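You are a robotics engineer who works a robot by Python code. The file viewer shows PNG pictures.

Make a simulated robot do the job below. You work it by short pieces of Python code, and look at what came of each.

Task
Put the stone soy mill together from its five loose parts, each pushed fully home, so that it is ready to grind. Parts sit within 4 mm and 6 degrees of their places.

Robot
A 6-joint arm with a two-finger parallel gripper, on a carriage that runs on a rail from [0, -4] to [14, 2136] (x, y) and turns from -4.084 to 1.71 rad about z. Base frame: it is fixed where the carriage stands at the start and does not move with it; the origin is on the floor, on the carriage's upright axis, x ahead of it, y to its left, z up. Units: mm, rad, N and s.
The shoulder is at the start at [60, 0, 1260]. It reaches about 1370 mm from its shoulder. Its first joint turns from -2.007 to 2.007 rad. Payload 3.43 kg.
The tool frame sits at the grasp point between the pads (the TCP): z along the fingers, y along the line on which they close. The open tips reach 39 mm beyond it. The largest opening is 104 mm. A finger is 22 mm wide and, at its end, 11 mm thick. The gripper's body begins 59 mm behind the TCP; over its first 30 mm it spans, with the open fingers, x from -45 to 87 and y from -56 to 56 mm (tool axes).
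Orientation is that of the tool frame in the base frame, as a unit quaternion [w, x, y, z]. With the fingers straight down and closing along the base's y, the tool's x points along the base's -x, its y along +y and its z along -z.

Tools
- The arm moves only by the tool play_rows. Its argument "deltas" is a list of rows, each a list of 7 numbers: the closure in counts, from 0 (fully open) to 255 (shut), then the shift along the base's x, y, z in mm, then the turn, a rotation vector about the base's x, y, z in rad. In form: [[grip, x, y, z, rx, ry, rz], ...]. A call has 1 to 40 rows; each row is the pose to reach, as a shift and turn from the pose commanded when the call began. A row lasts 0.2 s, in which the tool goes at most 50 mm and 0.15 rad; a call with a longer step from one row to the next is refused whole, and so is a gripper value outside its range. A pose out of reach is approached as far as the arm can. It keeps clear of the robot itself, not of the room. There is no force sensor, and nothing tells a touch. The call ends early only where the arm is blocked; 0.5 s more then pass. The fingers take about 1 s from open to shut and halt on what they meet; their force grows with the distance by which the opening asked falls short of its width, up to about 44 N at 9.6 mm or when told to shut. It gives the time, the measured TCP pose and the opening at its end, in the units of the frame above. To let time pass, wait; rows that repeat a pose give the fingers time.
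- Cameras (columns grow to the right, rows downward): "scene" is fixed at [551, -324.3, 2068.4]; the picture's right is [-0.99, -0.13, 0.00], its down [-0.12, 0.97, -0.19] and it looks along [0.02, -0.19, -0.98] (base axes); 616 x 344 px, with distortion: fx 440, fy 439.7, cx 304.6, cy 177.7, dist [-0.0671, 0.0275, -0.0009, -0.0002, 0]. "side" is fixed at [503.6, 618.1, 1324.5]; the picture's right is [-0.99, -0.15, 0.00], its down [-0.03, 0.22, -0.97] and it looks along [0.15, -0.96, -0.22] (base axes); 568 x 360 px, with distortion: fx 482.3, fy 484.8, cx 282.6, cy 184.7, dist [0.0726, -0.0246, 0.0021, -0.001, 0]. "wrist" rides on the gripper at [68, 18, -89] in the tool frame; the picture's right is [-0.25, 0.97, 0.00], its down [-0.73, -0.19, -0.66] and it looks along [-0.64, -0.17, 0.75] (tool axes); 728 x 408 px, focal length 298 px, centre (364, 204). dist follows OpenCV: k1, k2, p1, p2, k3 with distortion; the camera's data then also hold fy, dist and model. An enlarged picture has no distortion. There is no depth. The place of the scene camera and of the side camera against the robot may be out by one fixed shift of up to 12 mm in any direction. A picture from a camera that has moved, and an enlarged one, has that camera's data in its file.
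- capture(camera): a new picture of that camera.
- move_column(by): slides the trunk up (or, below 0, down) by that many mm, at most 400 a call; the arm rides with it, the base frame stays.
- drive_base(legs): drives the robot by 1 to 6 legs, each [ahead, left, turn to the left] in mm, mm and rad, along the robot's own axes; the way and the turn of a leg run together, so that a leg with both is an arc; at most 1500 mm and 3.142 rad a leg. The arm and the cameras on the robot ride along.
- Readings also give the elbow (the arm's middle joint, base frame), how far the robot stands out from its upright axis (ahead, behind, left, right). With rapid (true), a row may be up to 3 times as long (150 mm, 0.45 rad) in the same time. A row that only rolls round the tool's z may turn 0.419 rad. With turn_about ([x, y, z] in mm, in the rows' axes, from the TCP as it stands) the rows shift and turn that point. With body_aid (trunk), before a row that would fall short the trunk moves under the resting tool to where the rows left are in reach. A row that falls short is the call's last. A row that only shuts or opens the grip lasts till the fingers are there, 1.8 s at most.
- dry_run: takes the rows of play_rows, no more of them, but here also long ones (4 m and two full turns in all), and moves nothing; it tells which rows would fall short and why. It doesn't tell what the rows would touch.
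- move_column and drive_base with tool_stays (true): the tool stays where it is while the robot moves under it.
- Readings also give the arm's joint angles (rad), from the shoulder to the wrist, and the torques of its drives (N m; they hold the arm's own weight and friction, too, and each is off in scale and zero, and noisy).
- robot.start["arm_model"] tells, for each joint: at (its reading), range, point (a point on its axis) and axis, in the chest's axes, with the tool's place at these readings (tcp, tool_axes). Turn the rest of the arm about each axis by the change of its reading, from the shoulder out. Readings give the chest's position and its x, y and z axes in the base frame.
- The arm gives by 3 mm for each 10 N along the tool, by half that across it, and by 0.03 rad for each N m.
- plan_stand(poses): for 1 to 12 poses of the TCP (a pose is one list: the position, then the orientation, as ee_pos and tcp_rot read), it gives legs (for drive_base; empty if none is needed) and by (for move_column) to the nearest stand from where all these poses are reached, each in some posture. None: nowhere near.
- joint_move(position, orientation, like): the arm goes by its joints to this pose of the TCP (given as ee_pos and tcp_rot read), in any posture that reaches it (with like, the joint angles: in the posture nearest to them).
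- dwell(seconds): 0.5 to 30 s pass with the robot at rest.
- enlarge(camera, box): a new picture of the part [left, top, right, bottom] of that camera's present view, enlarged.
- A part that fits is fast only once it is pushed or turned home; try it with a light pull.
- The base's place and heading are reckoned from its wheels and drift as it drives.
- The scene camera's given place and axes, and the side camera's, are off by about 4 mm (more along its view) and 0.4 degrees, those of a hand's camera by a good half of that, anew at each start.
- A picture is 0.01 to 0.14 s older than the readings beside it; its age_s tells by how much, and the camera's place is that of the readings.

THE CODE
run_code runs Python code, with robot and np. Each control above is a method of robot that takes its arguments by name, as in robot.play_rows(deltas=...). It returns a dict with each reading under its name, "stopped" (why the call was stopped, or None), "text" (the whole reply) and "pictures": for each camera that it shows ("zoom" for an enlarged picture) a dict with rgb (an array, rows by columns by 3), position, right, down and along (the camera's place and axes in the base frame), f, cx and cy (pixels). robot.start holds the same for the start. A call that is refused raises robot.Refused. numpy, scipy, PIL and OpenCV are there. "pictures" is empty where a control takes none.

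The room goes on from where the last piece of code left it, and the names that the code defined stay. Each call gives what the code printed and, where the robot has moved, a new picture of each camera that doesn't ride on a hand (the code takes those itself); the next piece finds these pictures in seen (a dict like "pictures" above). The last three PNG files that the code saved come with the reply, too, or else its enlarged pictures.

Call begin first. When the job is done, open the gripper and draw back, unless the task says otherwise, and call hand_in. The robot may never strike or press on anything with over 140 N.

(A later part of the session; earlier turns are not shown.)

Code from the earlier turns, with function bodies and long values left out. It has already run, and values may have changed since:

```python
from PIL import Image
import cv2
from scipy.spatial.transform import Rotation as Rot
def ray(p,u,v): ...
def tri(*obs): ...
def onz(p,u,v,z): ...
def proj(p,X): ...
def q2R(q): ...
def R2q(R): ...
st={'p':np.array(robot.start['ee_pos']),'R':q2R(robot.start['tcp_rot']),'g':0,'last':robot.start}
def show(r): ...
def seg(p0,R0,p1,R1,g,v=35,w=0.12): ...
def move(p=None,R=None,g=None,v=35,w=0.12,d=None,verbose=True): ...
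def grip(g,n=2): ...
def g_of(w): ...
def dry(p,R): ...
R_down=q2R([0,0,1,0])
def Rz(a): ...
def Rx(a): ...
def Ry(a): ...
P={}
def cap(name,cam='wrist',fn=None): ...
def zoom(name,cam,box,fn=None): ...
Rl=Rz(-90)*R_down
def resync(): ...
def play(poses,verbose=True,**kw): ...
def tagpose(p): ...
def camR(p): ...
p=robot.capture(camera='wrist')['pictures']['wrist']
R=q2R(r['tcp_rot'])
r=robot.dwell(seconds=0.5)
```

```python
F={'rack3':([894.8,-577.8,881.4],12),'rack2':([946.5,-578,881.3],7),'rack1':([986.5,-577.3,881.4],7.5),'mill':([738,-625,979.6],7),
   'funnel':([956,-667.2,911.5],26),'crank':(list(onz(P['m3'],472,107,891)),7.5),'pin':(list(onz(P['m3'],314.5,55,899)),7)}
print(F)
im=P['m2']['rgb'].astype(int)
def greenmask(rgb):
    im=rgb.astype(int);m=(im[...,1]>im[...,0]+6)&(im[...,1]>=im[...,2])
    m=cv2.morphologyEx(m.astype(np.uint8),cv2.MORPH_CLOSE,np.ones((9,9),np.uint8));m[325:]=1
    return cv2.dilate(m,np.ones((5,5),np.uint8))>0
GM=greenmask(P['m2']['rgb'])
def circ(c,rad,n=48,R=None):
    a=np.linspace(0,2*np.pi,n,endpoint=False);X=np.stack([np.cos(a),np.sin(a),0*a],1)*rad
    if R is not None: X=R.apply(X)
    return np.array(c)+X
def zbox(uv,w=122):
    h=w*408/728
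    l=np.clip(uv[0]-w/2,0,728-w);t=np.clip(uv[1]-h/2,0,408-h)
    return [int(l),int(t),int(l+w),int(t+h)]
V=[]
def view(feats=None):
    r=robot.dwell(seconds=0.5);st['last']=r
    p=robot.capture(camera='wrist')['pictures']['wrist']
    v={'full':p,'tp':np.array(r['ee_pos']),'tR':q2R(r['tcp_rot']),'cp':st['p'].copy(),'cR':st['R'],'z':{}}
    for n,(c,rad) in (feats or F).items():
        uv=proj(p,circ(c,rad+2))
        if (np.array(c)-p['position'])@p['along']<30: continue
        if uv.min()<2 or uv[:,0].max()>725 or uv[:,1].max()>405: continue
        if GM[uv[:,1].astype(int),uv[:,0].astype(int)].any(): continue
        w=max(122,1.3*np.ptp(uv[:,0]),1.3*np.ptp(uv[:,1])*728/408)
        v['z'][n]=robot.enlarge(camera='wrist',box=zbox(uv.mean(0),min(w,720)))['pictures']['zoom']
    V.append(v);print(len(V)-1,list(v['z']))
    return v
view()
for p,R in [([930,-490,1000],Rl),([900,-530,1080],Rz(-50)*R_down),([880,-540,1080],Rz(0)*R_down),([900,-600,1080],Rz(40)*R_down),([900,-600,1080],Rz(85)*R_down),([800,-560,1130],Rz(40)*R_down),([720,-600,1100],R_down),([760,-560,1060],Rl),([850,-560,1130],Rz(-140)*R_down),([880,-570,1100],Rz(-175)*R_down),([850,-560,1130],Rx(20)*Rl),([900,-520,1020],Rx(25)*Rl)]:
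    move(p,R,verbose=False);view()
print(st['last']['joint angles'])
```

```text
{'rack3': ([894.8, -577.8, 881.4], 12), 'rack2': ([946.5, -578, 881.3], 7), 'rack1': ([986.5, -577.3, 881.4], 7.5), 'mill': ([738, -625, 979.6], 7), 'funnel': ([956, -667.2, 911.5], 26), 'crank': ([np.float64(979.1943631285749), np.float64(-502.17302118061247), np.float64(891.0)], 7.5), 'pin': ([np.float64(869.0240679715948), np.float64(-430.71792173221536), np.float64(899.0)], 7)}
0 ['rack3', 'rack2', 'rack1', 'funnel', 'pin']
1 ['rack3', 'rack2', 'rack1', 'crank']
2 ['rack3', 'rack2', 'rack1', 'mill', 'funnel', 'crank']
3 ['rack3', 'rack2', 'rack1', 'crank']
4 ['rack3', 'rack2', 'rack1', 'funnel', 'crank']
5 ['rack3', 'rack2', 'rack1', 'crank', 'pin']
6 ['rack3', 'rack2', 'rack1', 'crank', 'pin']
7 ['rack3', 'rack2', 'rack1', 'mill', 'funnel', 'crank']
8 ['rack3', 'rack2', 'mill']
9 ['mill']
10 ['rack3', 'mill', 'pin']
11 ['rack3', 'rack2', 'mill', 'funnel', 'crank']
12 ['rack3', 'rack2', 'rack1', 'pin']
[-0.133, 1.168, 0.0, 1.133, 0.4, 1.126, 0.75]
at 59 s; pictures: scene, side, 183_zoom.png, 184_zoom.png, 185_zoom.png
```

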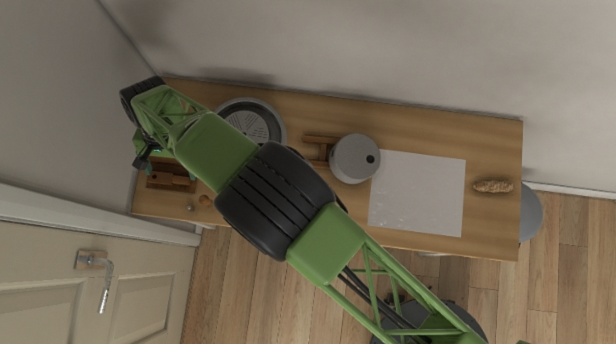

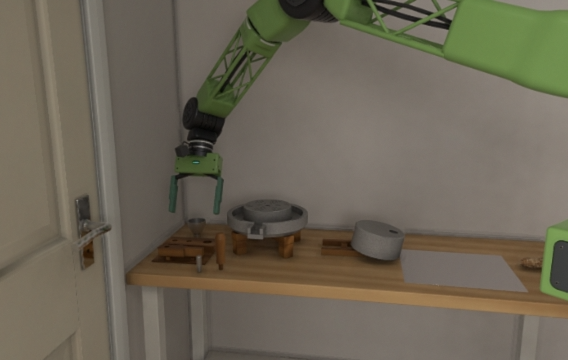

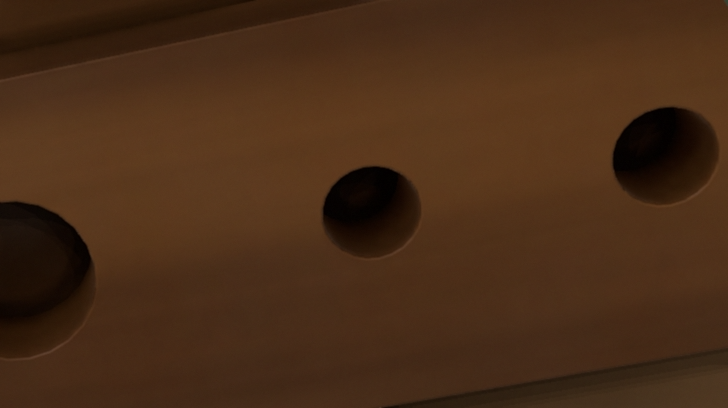

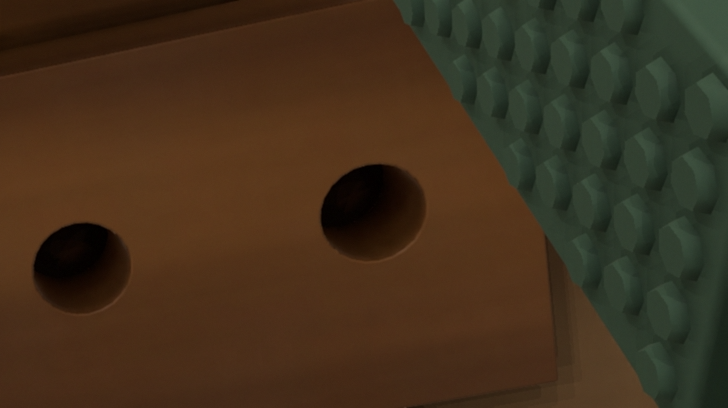

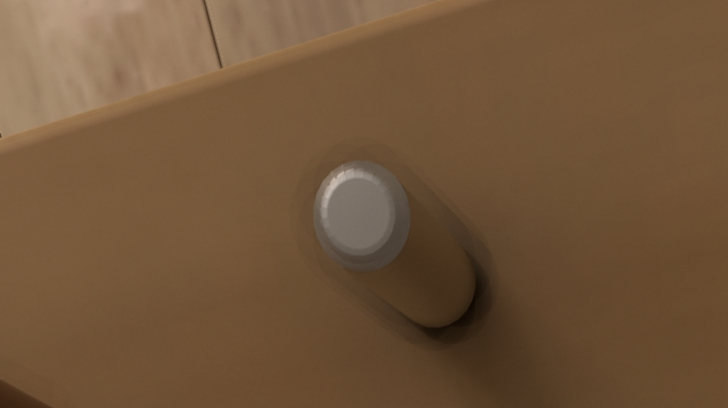

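```python
from scipy.optimize import least_squares
from scipy.ndimage import gaussian_filter,map_coordinates
def rect(p,c,half,res=0.1,R=None):
    n=int(2*half/res)+1;g=(np.arange(n)-n//2)*res
    X,Y=np.meshgrid(g,-g);W=np.stack([X.ravel(),Y.ravel(),0*X.ravel()],1)
    if R is not None: W=R.apply(W)
    uv=proj(p,W+np.array(c)).astype(np.float32)
    return cv2.remap(p['rgb'],uv[:,0].reshape(n,n)-0.5,uv[:,1].reshape(n,n)-0.5,cv2.INTER_LINEAR,borderMode=cv2.BORDER_REPLICATE)
def findcirc(p,c,rad,search=4,res=0.1,R=None,dr=0.8):
    half=rad+search+2;I=rect(p,c,half,res,R);n=I.shape[0]
    L=gaussian_filter(np.log(I.astype(float).sum(2)+30),1.5);gy,gx=np.gradient(L)
    mag=np.hypot(gx,gy);s=np.percentile(mag,90);gxn=gx/(mag+s);gyn=gy/(mag+s)
    a=np.linspace(0,2*np.pi,90,endpoint=False);ca,sa=np.cos(a),np.sin(a)
    def score(x,y,r):
        xs=x[...,None]+r[...,None]*ca;ys=y[...,None]+r[...,None]*sa
        return np.abs(map_coordinates(gxn,[ys,xs],order=1)*ca+map_coordinates(gyn,[ys,xs],order=1)*sa).mean(-1)
    k=search/res
    x,y,r=np.meshgrid(n//2+np.arange(-k,k+1,2),n//2+np.arange(-k,k+1,2),np.arange((rad-dr)/res,(rad+dr)/res+.1,2))
    S=score(x,y,r);i=np.unravel_index(S.argmax(),S.shape);b=(x[i],y[i],r[i])
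    x,y,r=np.meshgrid(*[t+np.arange(-2,2.1,.4) for t in b]);S=score(x,y,r);i=np.unravel_index(S.argmax(),S.shape);b=(x[i],y[i],r[i])
    off=np.array([(b[0]-n//2)*res,-(b[1]-n//2)*res,0])
    if R is not None: off=R.apply(off)
    D=np.clip(I.astype(float)*1.6,0,255).astype(np.uint8).copy();cv2.circle(D,(int(round(b[0])),int(round(b[1]))),int(round(b[2])),(0,255,0),1)
    return np.array(c)+off,b[2]*res,float(S.max()),D
def sheet(ims,fn,cols=8,s=150):
    rows=(len(ims)+cols-1)//cols;O=np.zeros((rows*s,cols*s,3),np.uint8)
    for i,im in enumerate(ims): O[i//cols*s:i//cols*s+s,i%cols*s:i%cols*s+s]=cv2.resize(im,(s,s),interpolation=cv2.INTER_AREA)
    Image.fromarray(O).save(fn)
rad0={'rack3':12,'rack2':6.8,'rack1':7.3,'mill':6.6,'funnel':26,'crank':7,'pin':4}
obs=[];ims=[]
for i,v in enumerate(V):
    for n,z in v['z'].items():
        if n=='funnel': continue
        c,r_,s,D=findcirc(z,F[n][0],rad0[n],search=6)
        cv2.putText(D,f'{i}{n}',(2,20),0,0.7,(255,255,255),2)
        obs.append((i,n,c,r_,s));ims.append(D)
for n in F: print(n,[(o[0],np.round(o[2][:2]-F[n][0][:2],1).tolist(),round(o[3],1)) for o in obs if o[1]==n])
sheet(ims,'a.png',10,130)
```

```text
rack3 [(0, [1.0, -0.3], np.float64(12.1)), (1, [0.2, -1.2], np.float64(12.0)), (2, [-3.4, 0.5], np.float64(12.1)), (3, [-6.2, 1.0], np.float64(11.0)), (4, [-6.2, -2.1], np.float64(11.0)), (5, [-6.2, -4.9], np.float64(11.6)), (6, [-6.2, -1.2], np.float64(11.0)), (7, [-6.2, 1.2], np.float64(11.0)), (8, [-0.6, -0.2], np.float64(12.1)), (10, [-0.8, -5.4], np.float64(12.2)), (11, [0.8, 0.5], np.float64(12.0)), (12, [-0.0, -1.2], np.float64(12.2))]
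rack2 [(0, [1.1, 0.3], np.float64(6.7)), (1, [0.3, -0.6], np.float64(6.7)), (2, [-3.2, 1.2], np.float64(6.7)), (3, [-6.2, 1.8], np.float64(5.8)), (4, [-6.2, -2.4], np.float64(5.8)), (5, [-6.2, -4.3], np.float64(6.2)), (6, [-6.0, 0.1], np.float64(5.8)), (7, [-6.2, 1.7], np.float64(5.8)), (8, [-0.2, 0.4], np.float64(6.8)), (11, [1.2, 1.2], np.float64(6.8)), (12, [0.4, -0.7], np.float64(6.8))]
rack1 [(0, [1.0, 0.1], np.float64(6.9)), (1, [0.1, -0.9], np.float64(6.9)), (2, [-3.4, 1.0], np.float64(6.9)), (3, [-6.2, 1.6], np.float64(6.3)), (4, [-6.2, -2.7], np.float64(8.0)), (5, [-6.2, -5.4], np.float64(6.4)), (6, [-6.2, -0.6], np.float64(6.3)), (7, [-6.2, 1.2], np.float64(6.3)), (12, [0.6, -1.0], np.float64(7.0))]
mill [(2, [-0.6, 0.9], np.float64(6.3)), (7, [-6.0, -2.0], np.float64(5.6)), (8, [-0.1, -0.1], np.float64(6.3)), (9, [2.6, -4.1], np.float64(6.3)), (10, [2.5, -6.2], np.float64(6.0)), (11, [1.7, -0.4], np.float64(6.3))]
funnel []
crank [(1, [-1.2, -1.5], np.float64(6.2)), (2, [-4.8, 0.4], np.float64(6.1)), (3, [-6.2, -0.4], np.float64(6.8)), (4, [1.6, 5.4], np.float64(7.4)), (5, [2.6, 2.0], np.float64(7.3)), (6, [1.2, 6.2], np.float64(7.4)), (7, [0.8, -6.2], np.float64(7.6)), (11, [-0.2, 0.6], np.float64(6.2))]
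pin [(0, [-0.6, -0.8], np.float64(4.4)), (5, [-1.3, -4.6], np.float64(3.0)), (6, [-3.6, -6.1], np.float64(3.0)), (10, [-2.0, -5.0], np.float64(4.5)), (12, [-1.2, -0.2], np.float64(4.6))]
at 59 s; pictures: a.png
```

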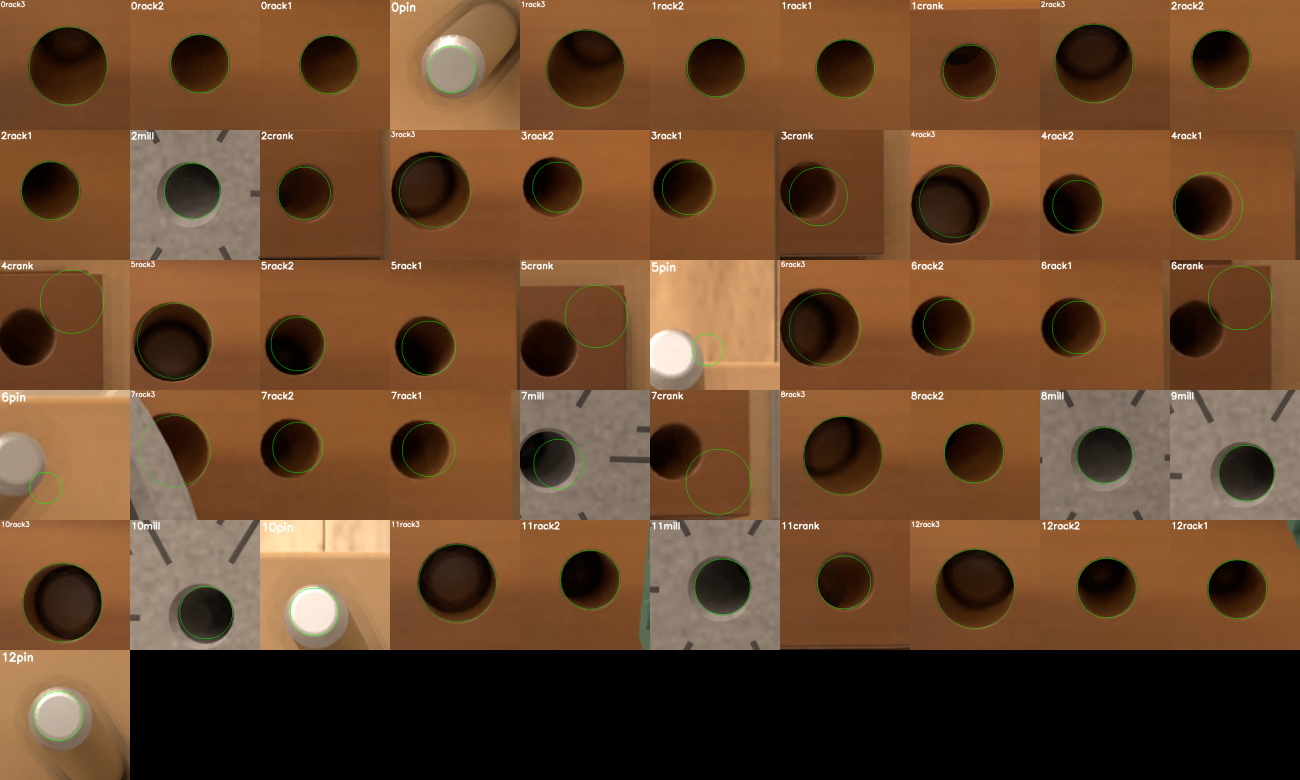

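```python
CAL=np.zeros(7)
def cor(p,cal=None,dv=None):
    cal=CAL if cal is None else cal
    Rc=camR(p);q=dict(p)
    q['position']=np.array(p['position'])+Rc@cal[:3]
    R2=Rc@Rot.from_rotvec(cal[3:6]).as_matrix()
    if dv is not None:
        q['position']=q['position']+dv[:3];R2=Rot.from_rotvec(dv[3:]).as_matrix()@R2
    q['right'],q['down'],q['along']=R2.T;q['f']=p['f']*(1+cal[6])
    return q
rad0={'rack3':12.1,'rack2':6.75,'rack1':6.9,'mill':6.3,'crank':6.3,'pin':4.5}
FP={n:np.array(F[n][0],float) for n in rad0}
def detect(search):
    obs=[];ims=[]
    for i,v in enumerate(V):
        for n,z in v['z'].items():
            if n not in rad0 or (i,n)==(7,'rack3'): continue
            zc=cor(z);c,r_,s,D=findcirc(zc,FP[n],rad0[n],search=search,dr=0.4)
            cv2.putText(D,f'{i}{n}',(2,20),0,0.7,(255,255,255),2)
            obs.append((i,n,proj(zc,c)[0],r_,s));ims.append(D)
    return obs,ims
def ba(obs,usef=False,perview=False):
    names=list(FP);nv=len(V)
    def res(x):
        cal=x[:7].copy();out=[]
        if not usef: cal[6]=0
        for i,n,uv,r_,s in obs:
            k=names.index(n);X=x[7+3*k:10+3*k]
            dv=x[7+3*len(names)+6*i:][:6] if perview else None
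            z=cor(V[i]['z'][n],cal,dv);d=(X-z['position'])@z['along']
            out+=list((proj(z,X)[0]-uv)*d/z['f'])
        out+=list(x[:3]*0.02)+[x[6]*1e-3]
        if perview:
            D=x[7+3*len(names):].reshape(-1,6);out+=list((D[:,:3]*0.15/0.3).ravel())+list((D[:,3:]*0.15/0.001).ravel())
        return np.array(out)
    x0=np.r_[CAL,np.concatenate([FP[n] for n in names]),np.zeros(6*nv if perview else 0)]
    s=least_squares(res,x0,loss='soft_l1',f_scale=0.4,x_scale='jac')
    e=res(s.x)[:2*len(obs)].reshape(-1,2)
    print('cal',s.x[:3],np.degrees(s.x[3:6]),s.x[6],'rms',np.sqrt((e**2).mean()))
    return s.x,names,e
obs,ims=detect(12)
x,names,e=ba(obs);CAL=x[:7].copy();CAL[6]=0
for k,n in enumerate(names): FP[n]=x[7+3*k:10+3*k]
obs,ims=detect(2.5)
x,names,e=ba(obs);CAL=x[:7].copy();CAL[6]=0
for k,n in enumerate(names): FP[n]=x[7+3*k:10+3*k];print(n,FP[n],np.mean([o[3] for o in obs if o[1]==n]))
for o,ee in zip(obs,e): print(o[0],o[1],ee,end=' | ')
print();x2,_,_=ba(obs,usef=True);print(x2[7:].reshape(-1,3))
sheet(ims,'a.png',10,130)
```

```text
cal [-1.48   0.798  0.071] [-0.47  -0.396  0.398] -2.769243752539738e-19 rms 0.5268879015370296
cal [-1.476  0.748  0.113] [-0.475 -0.395  0.394] 5.1235299756704034e-17 rms 0.5272475275316402
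rack3 [ 891.049 -580.796  882.415] 12.121818181818183
rack2 [ 943.063 -580.979  882.155] 6.739090909090908
rack1 [ 983.073 -580.92   882.217] 6.931111111111112
mill [ 732.752 -629.219  976.57 ] 6.433333333333334
crank [ 975.133 -505.655  891.882] 6.3500000000000005
pin [ 865.51  -432.863  900.296] 4.547999999999999
0 rack3 [-0.409 -0.01 ] | 0 rack2 [-0.476  0.058] | 0 rack1 [-0.517  0.164] | 0 pin [-0.252 -0.067] | 1 rack3 [-0.12  -0.102] | 1 rack2 [-0.013 -0.102] | 1 rack1 [ 0.012 -0.073] | 1 crank [ 0.097 -0.174] | 2 rack3 [0.927 0.142] | 2 rack2 [0.905 0.159] | 2 rack1 [0.967 0.11 ] | 2 mill [0.45  0.233] | 2 crank [1.374 0.12 ] | 3 rack3 [-0.466  2.011] | 3 rack2 [-0.547  1.721] | 3 rack1 [-0.423  1.511] | 3 crank [-0.514  1.48 ] | 4 rack3 [0.532 0.049] | 4 rack2 [ 0.328 -0.044] | 4 rack1 [0.367 0.013] | 4 crank [0.61  0.008] | 5 rack3 [0.205 0.036] | 5 rack2 [-0.051 -0.16 ] | 5 rack1 [-0.16 -0.01] | 5 crank [0.107 0.034] | 5 pin [-0.194  0.177] | 6 rack3 [-0.477 -0.348] | 6 rack2 [-0.555 -0.567] | 6 rack1 [-0.509 -0.623] | 6 crank [-0.237 -0.652] | 6 pin [-0.586 -0.095] | 7 rack2 [ 0.81  -0.038] | 7 rack1 [ 0.76  -0.204] | 7 mill [0.688 0.074] | 7 crank [ 0.859 -0.1  ] | 8 rack3 [ 0.192 -0.691] | 8 rack2 [ 0.229 -0.59 ] | 8 mill [-0.829 -0.378] | 9 mill [-0.001  0.042] | 10 rack3 [0.271 0.011] | 10 mill [ 0.191 -0.016] | 10 pin [0.209 0.131] | 11 rack3 [-0.299  0.316] | 11 rack2 [-0.372  0.567] | 11 mill [-0.349  0.599] | 11 crank [-0.26   0.451] | 12 rack3 [ 0.081 -0.392] | 12 rack2 [-0.027 -0.23 ] | 12 rack1 [-0.093 -0.208] | 12 pin [-0.003 -0.245] | 
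cal [-1.438  0.752  0.642] [-0.477 -0.403  0.394] -0.0020317463264653613 rms 0.5261534513074084
[[ 891.047 -580.8    882.409]
 [ 943.062 -580.993  882.144]
 [ 983.073 -580.933  882.217]
 [ 732.779 -629.219  976.599]
 [ 975.118 -505.678  891.926]
 [ 865.513 -432.898  900.317]]
at 59 s; pictures: a.png
```

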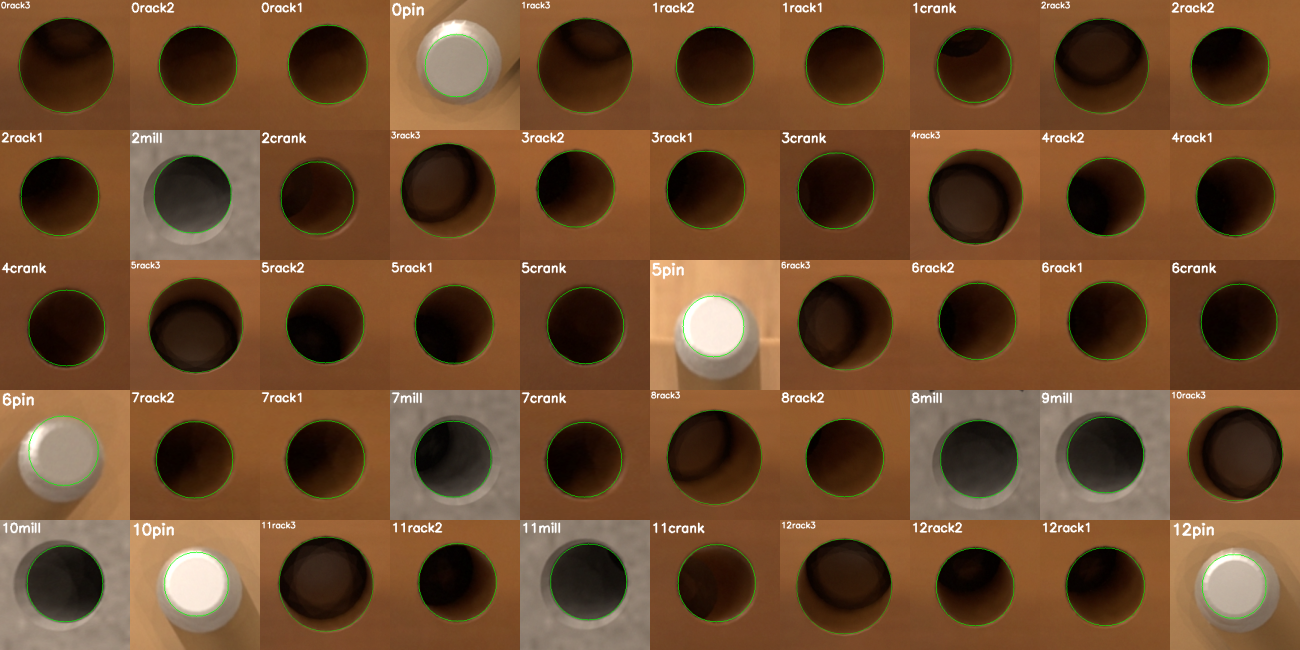

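```python
def settle():
    r=robot.dwell(seconds=0.5);st['last']=r;return r
def snap(name,pts=None,margin=1.15,minw=122,fn=None):
    # full picture + zoom around 3d points
    p=robot.capture(camera='wrist')['pictures']['wrist'];r=st['last']
    p['tp']=np.array(r['ee_pos']);p['tR']=q2R(r['tcp_rot']);P[name]=cor(p)
    if pts is None:
        Image.fromarray(p['rgb']).save(fn or name+'.png');return P[name]
    uv=proj(P[name],pts);c=(uv.max(0)+uv.min(0))/2
    w=min(726,max(minw,margin*np.ptp(uv[:,0]),margin*np.ptp(uv[:,1])*728/408))
    z=robot.enlarge(camera='wrist',box=zbox(c,w))['pictures']['zoom'];z['tp']=p['tp'];z['tR']=p['tR']
    P[name+'z']=cor(z);Image.fromarray(z['rgb']).save(fn or name+'z.png');return P[name+'z']
def box3(c,h):
    return np.array(c)+np.array([[i,j,k] for i in(-1,1) for j in(-1,1) for k in(-1,1)])*np.array(h)
stonepts=np.r_[circ([435,-620,930],70),circ([445,-620,865],70)]
move([800,-540,1100],Rl,verbose=False)
move([560,-620,1040],Rz(-175)*R_down);settle();snap('t1',stonepts)
move([560,-620,1010],Rz(-175)*R_down);settle();snap('t2',box3([500,-625,920],[10,20,20]))
move([430,-590,1060],Rl);settle();snap('t3',stonepts)
```

```text
t 63.9 pos [560.9, -620.6, 1041.4] err [ 0.9 -0.6  1.4] rerr [0.002 0.002 0.003] w 104.0 stop None
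   q [0.122, 0.88, 0.0, 1.876, 0.0, 0.389, 2.206] tau [2.36, -61.14, -1.16, -5.05, 0.67, 0.15, 0.41]
t 65.2 pos [560.8, -620.0, 1010.4] err [0.8 0.  0.4] rerr [0.002 0.002 0.003] w 104.0 stop None
   q [0.124, 0.918, 0.0, 1.876, 0.0, 0.349, 2.204] tau [3.78, -63.8, -1.85, -5.68, 0.47, 0.34, 0.31]
t 69.1 pos [430.5, -590.2, 1060.1] err [ 0.5 -0.2  0.1] rerr [-0.004 -0.001  0.001] w 104.0 stop None
   q [0.237, 0.791, 0.0, 2.126, 0.002, 0.22, 0.607] tau [3.04, -55.9, -1.12, -3.98, 0.56, 0.37, 0.33]
at 70 s; pictures: scene, side, t1z.png, t2z.png, t3z.png
```

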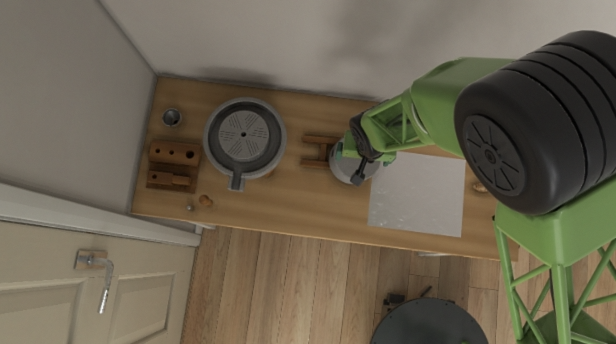

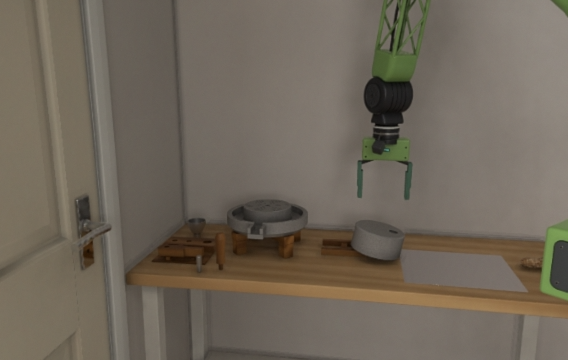

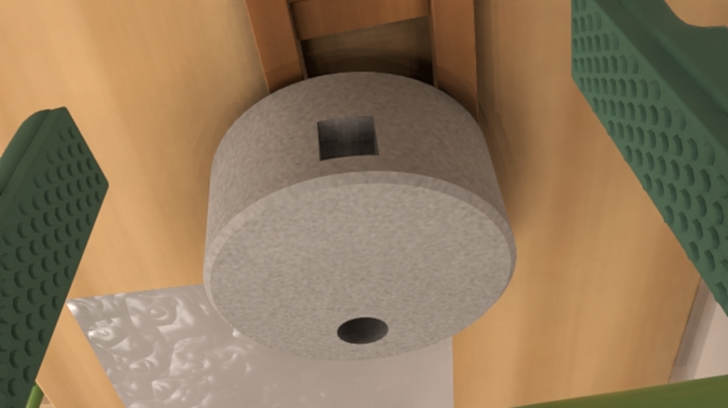

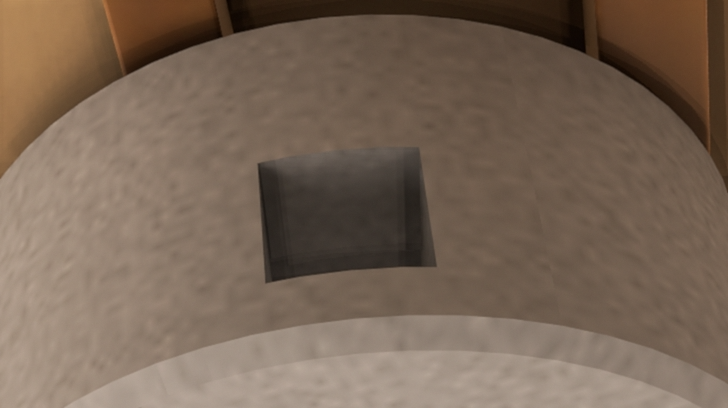

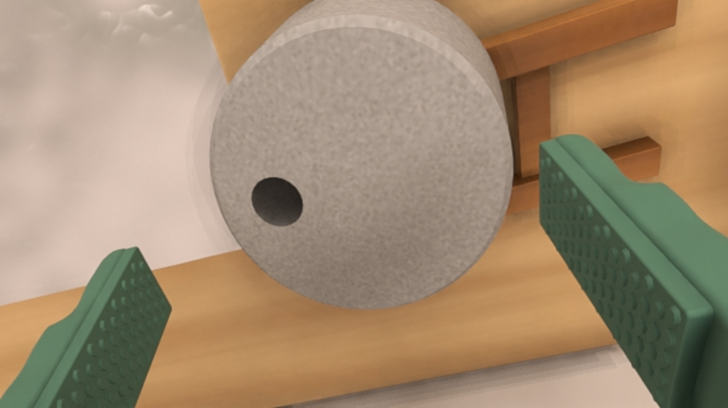

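```python
move([570,-545,1040],Rz(-135)*R_down,verbose=False);settle();snap('t4',box3([500,-625,920],[10,20,20]))
move([540,-600,1060],Rz(-175)*R_down,verbose=False)
move([560,-620,1010],Ry(30)*Rz(-175)*R_down);settle();snap('t5',box3([500,-625,920],[10,20,20]))
move([540,-600,1060],Rz(-150)*R_down,verbose=False)
move([460,-520,1030],Rl,verbose=False)
move([470,-515,930],Rx(-35)*Rl);settle();snap('t6',np.r_[stonepts,[[590,-590,855]]])
```

```text
t 76.0 pos [559.7, -620.2, 1010.5] err [-0.3 -0.2  0.5] rerr [ 0.005 -0.005 -0.002] w 104.0 stop None
   q [0.03, 1.005, 0.0, 1.684, -0.442, 0.901, 2.658] tau [2.11, -68.11, -1.08, -6.55, 0.45, 0.91, 0.26]
STOPPED clock: 81.9
ee_pos: [461.2, -520.3, 1021.7]
tcp_rot: [0.015, 0.705, 0.708, -0.017]
width: 104.0
joint angles: [0.126, 0.833, 0.0, 2.222, -0.513, 0.065, 1.232]
joint torques: [3.06, -56.64, -1.6, -2.23, 0.81, 0.29, 0.43]
elbow: [406.2, -443.5, 1690.3]
out of reach, approached as far as the arm can: row 2 (row 2: the arm can't take that pose from this posture; short by 14.0 mm and 0.087 rad)
joints allow a turn about the tool's z of: [1.745, -4.538]
trunk travel left (down, up): [-875.0, 115.0]
robot x, y, heading: [0.6, 0.1, -0.722]
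stands out: [747.0, 1655.0, 1874.0, 265.0]
chest position: [0.5, 0.2, 1258.5]
chest axes: [[0.7502, -0.6613, -0.0001], [0.6613, 0.7502, -0.0001], [0.0001, -0.0001, 1.0]]
t 81.9 pos [461.2, -520.3, 1021.7] err [-8.8 -5.3 91.7] rerr [0.566 0.004 0.003] w 104.0 stop None
   q [0.126, 0.833, 0.0, 2.222, -0.513, 0.065, 1.232] tau [3.06, -56.64, -1.6, -2.23, 0.81, 0.29, 0.43]
Traceback (most recent call last):
  File "code17", line 7, in <module>
    move([470,-515,930],Rx(-35)*Rl);settle();snap('t6',np.r_[stonepts,[[590,-590,855]]])
    ~~~~^^^^^^^^^^^^^^^^^^^^^^^^^^^
  File "code3", line 37, in move
    return play(seg(st['p'],st['R'],p,R,g,v,w),verbose)
  File "code6", line 12, in play
    raise RuntimeError('stopped')
RuntimeError: stopped
at 82 s; pictures: scene, side, t4z.png, t5z.png
```

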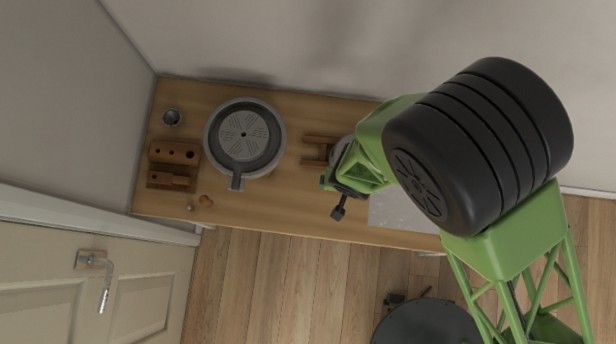

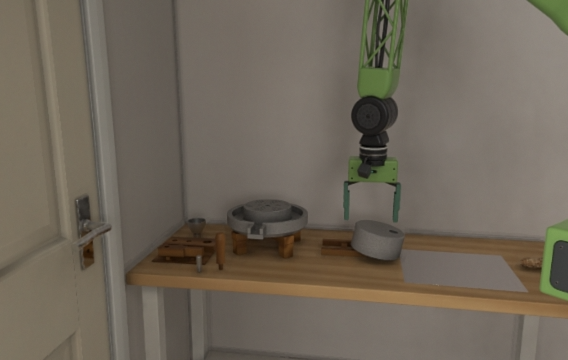

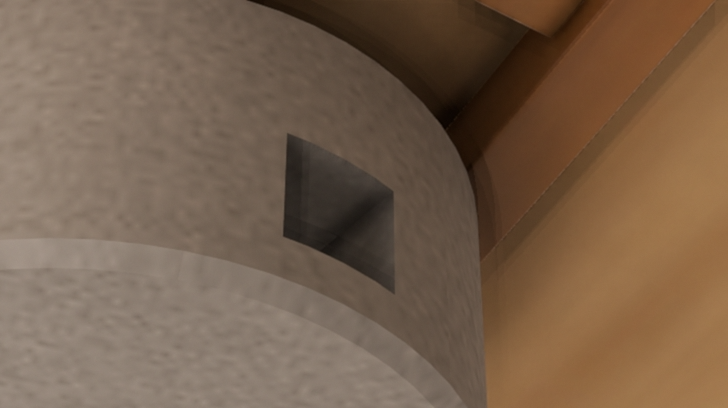

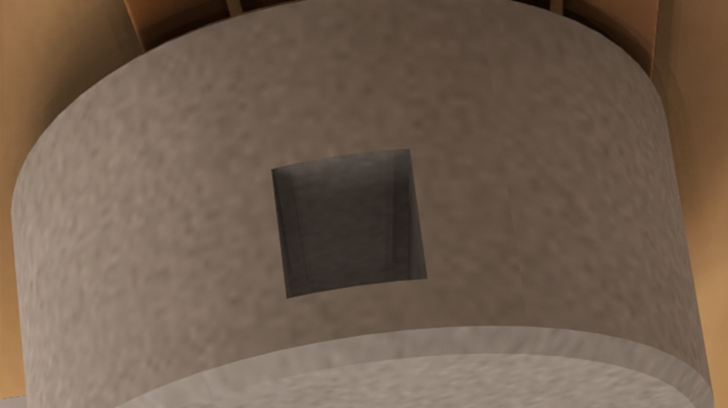

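```python
settle();snap('t6',np.r_[stonepts,[[590,-590,855]]])
sc={'t1z':[(317,121),(374,116),(320,160),(379,155)],'t2z':[(258,163),(419,147),(266,283),(437,267)],'t4z':[(288,133),(394,190),(283,236),(395,294)],'t5z':[(272,169),(409,149),(287,298),(427,279)]}
SC=[]
for k in range(4):
    X,e=tri(*[(P[n],*sc[n][k]) for n in sc]);SC.append(X);print(X,e)
SC=np.array(SC);print(np.linalg.norm(SC[0]-SC[1]),np.linalg.norm(SC[2]-SC[3]),np.linalg.norm(SC[0]-SC[2]),np.linalg.norm(SC[1]-SC[3]))
print('feed',tri((P['t1z'],362.5,330),(P['t3z'],277,201.5),(cor(P['s1']),261,61.5),(cor(P['s3']),295,231)))
def overlay(p,curves,fn,gain=1.0,scale=1):
    I=np.clip(p['rgb']*gain,0,255).astype(np.uint8).copy()
    if scale!=1: I=cv2.resize(I,None,fx=scale,fy=scale,interpolation=cv2.INTER_CUBIC)
    cols=[(0,255,0),(255,0,0),(0,200,255),(255,255,0),(255,0,255)]
    for i,cv in enumerate(curves):
        uv=proj(p,cv)*scale-0.5
        if len(uv)==1: cv2.drawMarker(I,tuple(int(round(a)) for a in uv[0]),cols[i%5],cv2.MARKER_CROSS,10,1)
        else: cv2.polylines(I,[np.round(uv*16).astype(np.int32)],True,cols[i%5],1,cv2.LINE_AA,4)
    Image.fromarray(I).save(fn)
```

```text
[ 501.037 -611.8    910.414] [0.35, 0.71, 0.71, 0.46]
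[ 499.521 -632.9    909.985] [0.47, 0.78, 0.55, 0.62]
[ 496.989 -611.862  930.805] [0.16, 0.65, 0.7, 0.51]
[ 495.694 -632.906  930.752] [0.41, 0.8, 0.66, 0.55]
21.159570291022007 21.084054991396517 20.788903289155595 21.116440441069987
feed (array([ 397.367, -615.38 ,  924.327]), [0.36, 0.37, 0.73, 0.39])
at 82 s; pictures: scene, side, t6z.png
```

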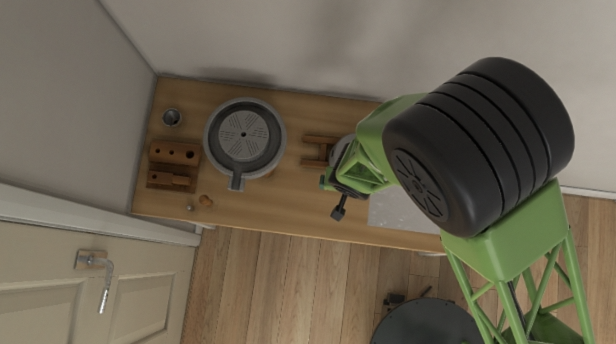

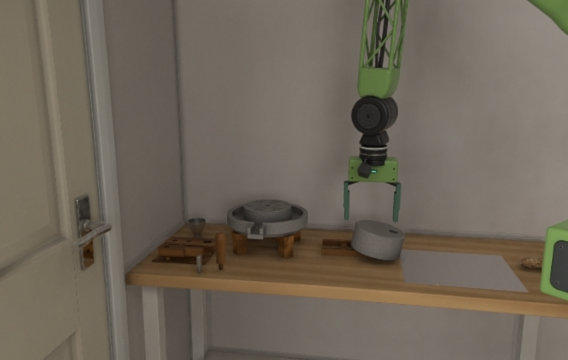

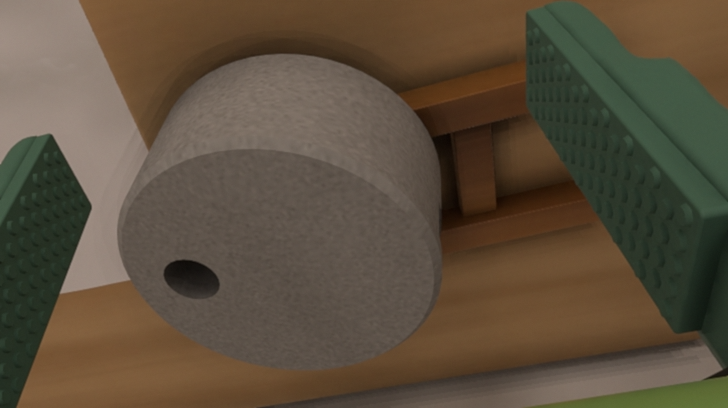

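```python
def edgepts(p,curve,win=6,sig=1.2,minq=0.02):
    # search along image normals for strongest edge
    L=gaussian_filter(np.log(p['rgb'].astype(float)+15),(sig,sig,0))
    uv=proj(p,curve);t=np.gradient(uv,axis=0);nn=np.stack([t[:,1],-t[:,0]],1);nn/=np.linalg.norm(nn,axis=1)[:,None]+1e-9
    tt=np.stack([-nn[:,1],nn[:,0]],1)
    s=np.arange(-win,win+.01,0.25);out=[]
    for k in range(len(uv)):
        if not(win+3<uv[k,0]<p['rgb'].shape[1]-win-3 and win+3<uv[k,1]<p['rgb'].shape[0]-win-3): continue
        prof=0
        for o in (-3,-1.5,0,1.5,3):
            q=uv[k]+s[:,None]*nn[k]+o*tt[k]-0.5
            prof=prof+np.stack([map_coordinates(L[...,c],[q[:,1],q[:,0]],order=1) for c in range(3)],1)/5
        g=np.linalg.norm(np.gradient(prof,0.25,axis=0),axis=1);j=g.argmax()
        if g[j]>minq and 0<j<len(s)-1: out.append((k,uv[k]+s[j]*nn[k],nn[k]))
    return out
def stone_frame(x): return x[:3],Rz(x[5])*Ry(-x[4])*Rx(x[3])
def stone_curves(x,n=120):
    c,R=stone_frame(x);rad,H,ch,fr,fx,sz=x[6:12]
    return dict(top=circ(c,rad-ch,n,R),sh=circ(c+R.apply([0,0,-ch]),rad,n,R),bot=circ(c+R.apply([0,0,-H]),rad,n,R),feed=circ(c+R.apply([fx,0,0]),fr,n,R))
def sock_corners(x,h=10.5):
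    c,R=stone_frame(x);xx=np.sqrt(x[6]**2-h*h)
    return c+R.apply([[xx,h,x[11]-h],[xx,-h,x[11]-h],[xx,h,x[11]+h],[xx,-h,x[11]+h]])
xs=np.array([433.5,-618,931.5,0,11,-3.8,62.5,55,2.5,11,-37,-23.5])
# manual edge points: (view, curve, u, v)
man=[('t1z','sh',365,171),('t1z','sh',204,272),('t1z','sh',515,255),('t1z','top',365,183),('t1z','top',360,361),('t1z','bot',360,72),('t1z','bot',260,102),('t1z','bot',460,107),
('t3z','sh',210,160),('t3z','sh',514,165),('t3z','top',370,308),('t3z','sh',355,13),('t3z','top',355,27),('t6z','bot',290,54),('t6z','bot',200,85),('t6z','bot',400,98),('t6z','top',310,370),('t6z','sh',118,232),
('t2z','bot',375,14),('t2z','bot',100,88),('t2z','bot',650,95),('t2z','sh',430,315),('t2z','top',440,350),('t5z','sh',490,325),('t5z','top',495,353),('t4z','sh',50,239),('t4z','top',70,268),('t4z','sh',300,281),('t4z','bot',400,68),
('t3z','feed',251,200),('t3z','feed',303,204),('t3z','feed',276,177),('t3z','feed',279,226),('t1z','feed',337,332),('t1z','feed',389,329),('t1z','feed',362,317),('t1z','feed',362,344),('t6z','feed',163,274),('t6z','feed',220,284),('t6z','feed',188,260),('t6z','feed',195,299)]
def dcurve(p,curve,uv):
    q=proj(p,curve);a=q;b=np.roll(q,-1,0);ab=b-a;t=np.clip(((uv-a)*ab).sum(1)/(ab*ab).sum(1),0,1)
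    d=a+t[:,None]*ab-uv;k=np.linalg.norm(d,axis=1).argmin()
    dist=(curve[k]-p['position'])@p['along']
    return (d[k,0]*ab[k,1]-d[k,1]*ab[k,0])/np.linalg.norm(ab[k])*dist/p['f']
def res(x):
    C_=stone_curves(x,240);out=[dcurve(P[v],C_[c],np.array([u,w])) for v,c,u,w in man]
    K=sock_corners(x)
    for n in sc: out+=list(((proj(P[n],K)-np.array(sc[n]))*((K-P[n]['position'])@P[n]['along'])[:,None]/P[n]['f']).ravel()*0.5)
    return np.array(out)
s=least_squares(res,xs,loss='soft_l1',f_scale=0.5);xs=s.x;print(xs,np.sqrt((s.fun**2).mean()));print(s.fun[:len(man)])
for v,f in (('t1z','a.png'),('t3z','b.png'),('t6z','c.png')): overlay(P[v],list(stone_curves(xs).values())+[sock_corners(xs)[[0,1,3,2]]],f)
c,R=stone_frame(xs);print(stone_curves(xs)['bot'][:,2].min())
```

```text
[ 432.047 -618.191  931.025    0.671    9.558   -3.871   64.486   59.215    2.86    11.87   -35.358  -21.52 ] 0.4890284994405291
[-0.359  0.208 -0.509 -0.435  0.282 -0.433 -0.466 -1.087  0.431 -0.056 -0.109  0.868 -0.001 -0.397 -2.301 -0.403  0.581 -0.037  0.875  0.966  0.765  0.701
  0.526  0.504  0.277 -0.525 -0.629 -0.177  1.333  0.335 -0.393  0.21  -0.443  0.014  0.116  0.162 -0.482 -0.028  0.229 -0.211  0.106]
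861.9036950518647
at 82 s; pictures: a.png, b.png, c.png
```

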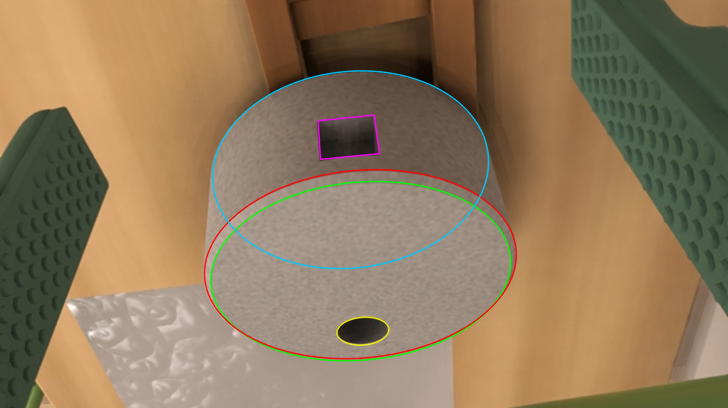

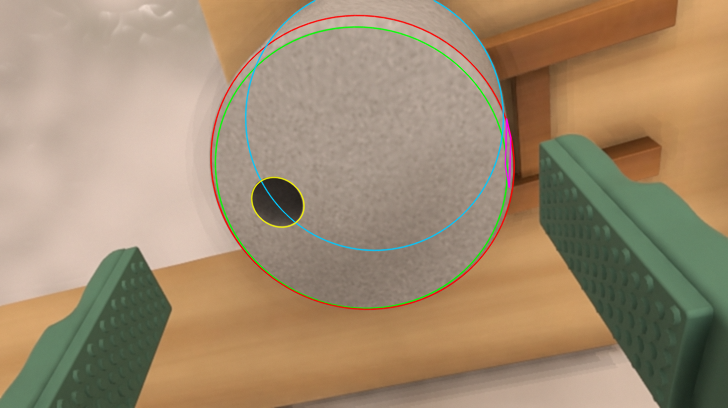

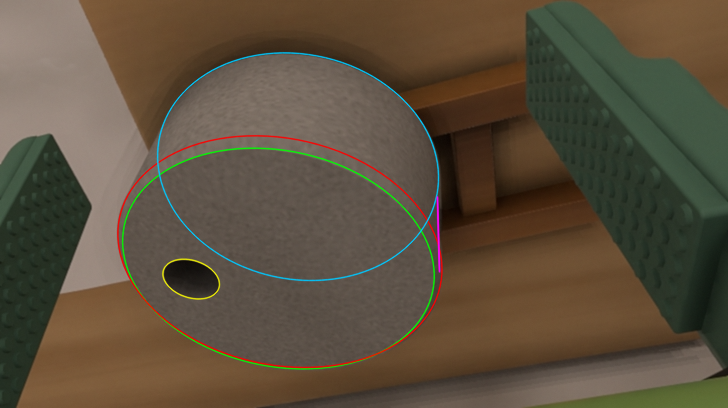

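```python
AM=robot.start['arm_model'];q_at=np.array(AM['at']);JP=np.array(AM['point']);JA=np.array(AM['axis']);JR=np.array(AM['range']);JI=[0,1,3,4,5,6]
def chest():
    r=st['last'];return np.array(r['chest position']),np.array(r['chest axes']).T
print(chest(),st['last']['robot x, y, heading'])
def chest():
    r=st['last'];return np.array(r['chest position']),np.array(r['chest axes'])
def fk(q,ch=None,pts=False):
    cp,cR=ch or chest();R=np.eye(3);t=np.zeros(3);J=[]
    for i in JI:
        J.append((cR@(R@JP[i]+t)+cp,cR@R@JA[i]))
        Ri=Rot.from_rotvec(JA[i]/np.linalg.norm(JA[i])*(q[i]-q_at[i])).as_matrix()
        t=R@(JP[i]-Ri@JP[i])+t;R=R@Ri
    p=cR@(R@np.array(AM['tcp'])+t)+cp;Rt=Rot.from_matrix(cR@R@np.array(AM['tool_axes']))
    return (p,Rt,J) if pts else (p,Rt)
p,R=fk(st['last']['joint angles']);print(p,st['last']['ee_pos'],(R*q2R(st['last']['tcp_rot']).inv()).as_rotvec())
def jac(q,ch=None):
    p,R,J=fk(q,ch,True)
    return p,R,np.array([np.r_[np.cross(a,p-o),a] for o,a in J]).T
def ik(p,R,q0=None,ch=None):
    q=np.array(st['last']['joint angles'] if q0 is None else q0,float)
    for it in range(100):
        pp,RR,J=jac(q,ch);e=np.r_[np.array(p)-pp,(R*RR.inv()).as_rotvec()*200];J[3:]*=200
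        if np.linalg.norm(e)<0.05: break
        dq=np.linalg.solve(J.T@J+25*np.eye(6),J.T@e);dq*=min(1,0.2/np.abs(dq).max());q[JI]+=dq
    ok=np.linalg.norm(e)<0.5 and all(JR[i,0]<=q[i]<=JR[i,1] for i in JI) and abs(q[0])<0.37
    return q,ok
move([560,-560,1080],Rl,verbose=False)
move([800,-520,1080],Rl,verbose=False)
crankpts=np.r_[box3([935,-505,882],[65,16,12])]
move([935,-470,990],Rl);settle();snap('c1',crankpts)
move([900,-505,1000],R_down);settle();snap('c2',crankpts)
move([935,-540,1000],Rz(80)*R_down);settle();snap('c3',crankpts)
```

```text
(array([   0.3,    0.3, 1258.5]), array([[ 0.75 ,  0.661,  0.   ],
       [-0.661,  0.75 ,  0.   ],
       [ 0.   ,  0.   ,  1.   ]])) [0.6, 0.1, -0.722]
[ 574.947  391.39  1019.882] [461.1, -520.4, 1022.0] [0.001 0.    1.442]
t 88.1 pos [933.7, -470.9, 989.0] err [-1.3 -0.9 -1. ] rerr [-0.006  0.003 -0.008] w 104.0 stop None
   q [-0.272, 1.127, 0.0, 1.278, -0.009, 0.735, 1.134] tau [3.14, -74.51, -1.42, -10.62, 0.82, 0.28, 0.44]
t 92.2 pos [900.5, -506.1, 999.1] err [ 0.5 -1.1 -0.9] rerr [ 0.004 -0.006 -0.002] w 104.0 stop None
   q [-0.222, 1.101, 0.0, 1.328, 0.009, 0.709, -0.506] tau [2.86, -74.27, -2.13, -9.52, 0.55, 0.21, 0.48]
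t 95.9 pos [934.8, -539.4, 1000.5] err [-0.2  0.6  0.5] rerr [ 0.008 -0.001 -0.002] w 104.0 stop None
   q [-0.209, 1.162, 0.0, 1.154, 0.009, 0.831, -1.913] tau [2.22, -76.32, -1.27, -11.19, 0.73, 0.15, 0.3]
at 96 s; pictures: scene, side, c1z.png, c2z.png, c3z.png
```

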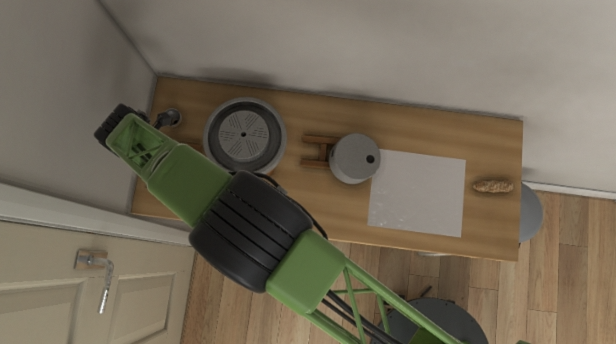

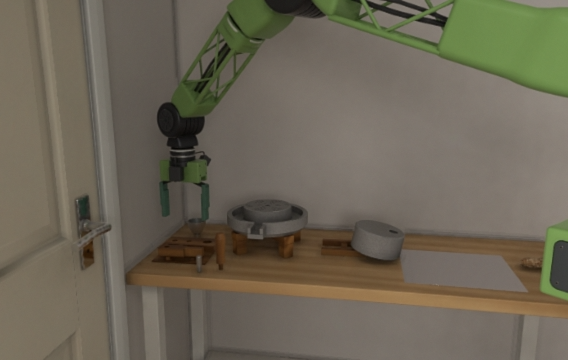

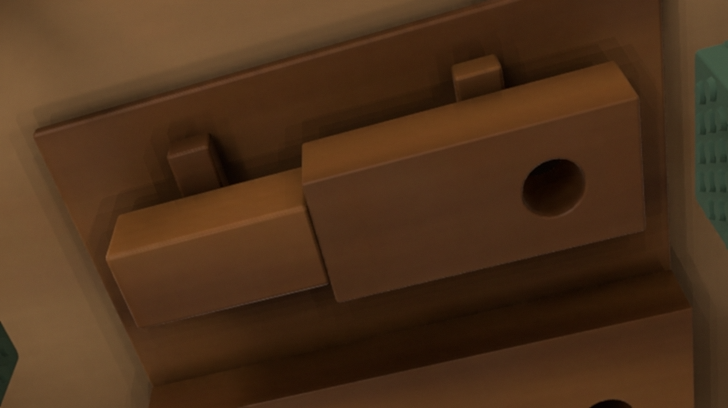

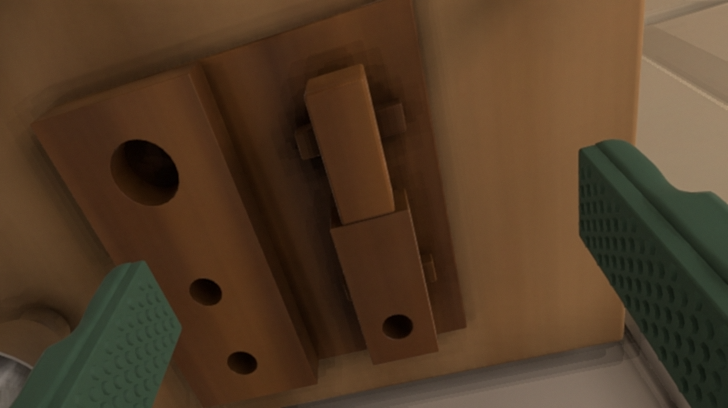

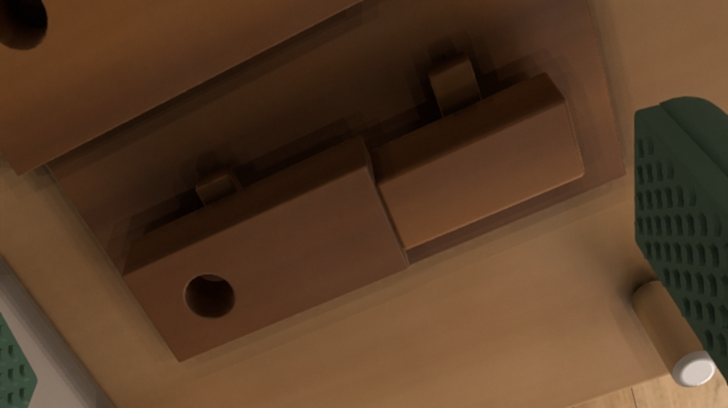

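```python
def chest():
    r=st['last'];return np.array(r['chest position']),np.array(r['chest axes']).T
p,R=fk(st['last']['joint angles']);print(p,st['last']['ee_pos'],(R*q2R(st['last']['tcp_rot']).inv()).as_rotvec())
c1,c2,c3=P['c1z'],P['c2z'],P['c3z']
for n,o in {'body top shoulder +y':[(c1,303,183),(c2,409,208),(c3,409,265)],'body top shoulder -y':[(c1,337,302),(c2,331,229),(c3,367,165)],
 'body top end +y':[(c1,639,96),(c2,438,351),(c3,180,361)],'body top end -y':[(c1,646,231),(c2,373,364),(c3,123,275)],
 'tenon top tip +y':[(c1,107,258),(c2,365,77),(c3,584,176)],'tenon top tip -y':[(c1,137,326),(c2,304,94),(c3,565,98)],
 'tenon root +y':[(c1,305,206),(c2,395,211),(c3,405,250)],'tenon root -y':[(c1,327,285),(c2,341,224),(c3,377,184)],
 'hole':[(c1,553.5,187),(c2,397.5,327),(c3,210,296)],'plate corner':[(c1,35,131),(c3,625,174)],'block corner':[(c1,692,309),(c2,318,384),(c3,20,175)]}.items():
    print(n,*tri(*o))
def ony(p,u,v,y):
    o,d=ray(p,u,v);return o+d*(y-o[1])/d[1]
print('body bottom',ony(c1,613,61,-492),ony(c1,303,142,-492),'tenon bottom',ony(c1,119,215,-496.5))
print('table corner',tri((c2,624,338),(cor(P['m3']),538,0)))
print(robot.start['pictures']['scene'].keys())
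```

```text
[ 935.275 -540.86  1001.342] [934.5, -539.2, 1000.5] [-0.001  0.001 -0.001]
body top shoulder +y [ 925.369 -490.983  888.851] [0.36, 0.48, 0.37]
body top shoulder -y [ 925.165 -520.621  889.773] [0.3, 0.52, 0.39]
body top end +y [ 993.552 -491.198  889.676] [0.42, 0.84, 0.51]
body top end -y [ 993.218 -521.001  889.896] [0.4, 0.68, 0.48]
tenon top tip +y [ 879.13  -495.821  889.61 ] [0.71, 0.82, 0.59]
tenon top tip -y [ 878.66  -515.429  888.586] [0.37, 0.94, 0.69]
tenon root +y [ 924.646 -495.926  889.681] [0.24, 0.58, 0.43]
tenon root -y [ 924.303 -515.816  890.174] [0.43, 1.15, 0.86]
hole [ 975.659 -505.806  889.967] [0.41, 0.73, 0.46]
plate corner [ 865.539 -475.429  860.643] [0.59, 0.59]
block corner [1005.405 -551.493  880.404] [0.23, 0.37, 0.2]
body bottom [ 993.692 -492.     867.768] [ 925.46  -492.     866.705] tenon bottom [ 879.369 -496.5    869.194]
table corner (array([ 998.564, -427.048,  915.551]), [12.3, 12.3])
dict_keys(['position', 'right', 'down', 'along', 'f', 'cx', 'cy', 'fy', 'dist', 'model', 'age_s', 'rgb'])
at 96 s; pictures: none, as the robot has not moved
```

```python
F={n:(FP[n],rad0[n]+3) for n in rad0}
view()
for p,R in [([935,-570,970],Rz(80)*R_down),([940,-600,975],Rz(60)*R_down),([925,-560,975],Rz(20)*R_down),([915,-545,970],Rz(-10)*R_down),([930,-540,965],Rz(-50)*R_down),([940,-540,960],Rl),([945,-490,965],Rl),([940,-540,1000],Rz(-120)*R_down),([930,-550,1020],Rz(-150)*R_down),([930,-540,1000],Ry(-15)*Rz(-60)*R_down),([930,-530,985],Rx(-20)*Rl),([930,-550,1160],Rl),([900,-550,1160],Rz(-10)*R_down),([800,-560,1080],Rl),([735,-610,1050],Rl),([735,-629,1050],Rz(-150)*R_down),([715,-629,1045],Rz(-20)*R_down),([735,-640,1045],Rz(60)*R_down)]:
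    move(p,R,verbose=False);view()
obs,ims=detect(3.5)
x,names,e=ba(obs,usef=False,perview=True);print(x[7:25].reshape(-1,3))
x2,names,e2=ba(obs,usef=True,perview=True);print(x2[7:25].reshape(-1,3));D=x2[25:].reshape(-1,6);print(D.std(0))
sheet(ims[50:],'a.png',12,110)
```

```text
13 ['rack1', 'crank']
14 ['rack3', 'rack2', 'rack1', 'crank', 'pin']
15 ['rack3', 'rack2', 'rack1', 'crank']
16 ['rack2', 'rack1', 'crank']
17 ['rack3', 'rack2', 'rack1', 'crank']
18 ['rack2', 'rack1']
19 ['rack3', 'rack2', 'rack1']
20 ['rack3', 'rack2', 'rack1', 'crank', 'pin']
21 ['rack3', 'rack2', 'rack1', 'pin']
22 ['rack3', 'rack2', 'pin']
23 ['rack2', 'rack1', 'crank']
24 ['rack3', 'rack2', 'rack1']
25 ['rack3', 'rack2', 'rack1']
26 ['rack3', 'rack2', 'rack1', 'crank']
27 ['rack3', 'rack2', 'mill']
28 ['mill']
29 ['mill']
30 ['rack2', 'rack1', 'mill', 'pin']
31 ['rack3', 'rack2', 'mill', 'crank', 'pin']
cal [-1.361  2.481  1.731] [-0.079 -0.285  0.224] 7.224301977660171e-17 rms 0.2902591513244519
[[ 891.134 -580.515  881.942]
 [ 942.947 -580.336  882.058]
 [ 982.754 -580.199  882.069]
 [ 734.206 -629.221  976.667]
 [ 974.567 -505.533  891.908]
 [ 865.166 -433.57   899.985]]
cal [-1.523  2.381  0.346] [-0.046 -0.235  0.225] 0.008371433471514478 rms 0.280444912428042
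[[ 891.165 -580.46   881.846]
 [ 942.876 -580.228  882.034]
 [ 982.587 -580.079  882.036]
 [ 734.459 -629.078  976.339]
 [ 974.435 -505.566  891.785]
 [ 865.259 -433.732  899.864]]
[0.311 0.33  0.329 0.001 0.001 0.001]
at 145 s; pictures: scene, side, a.png
```

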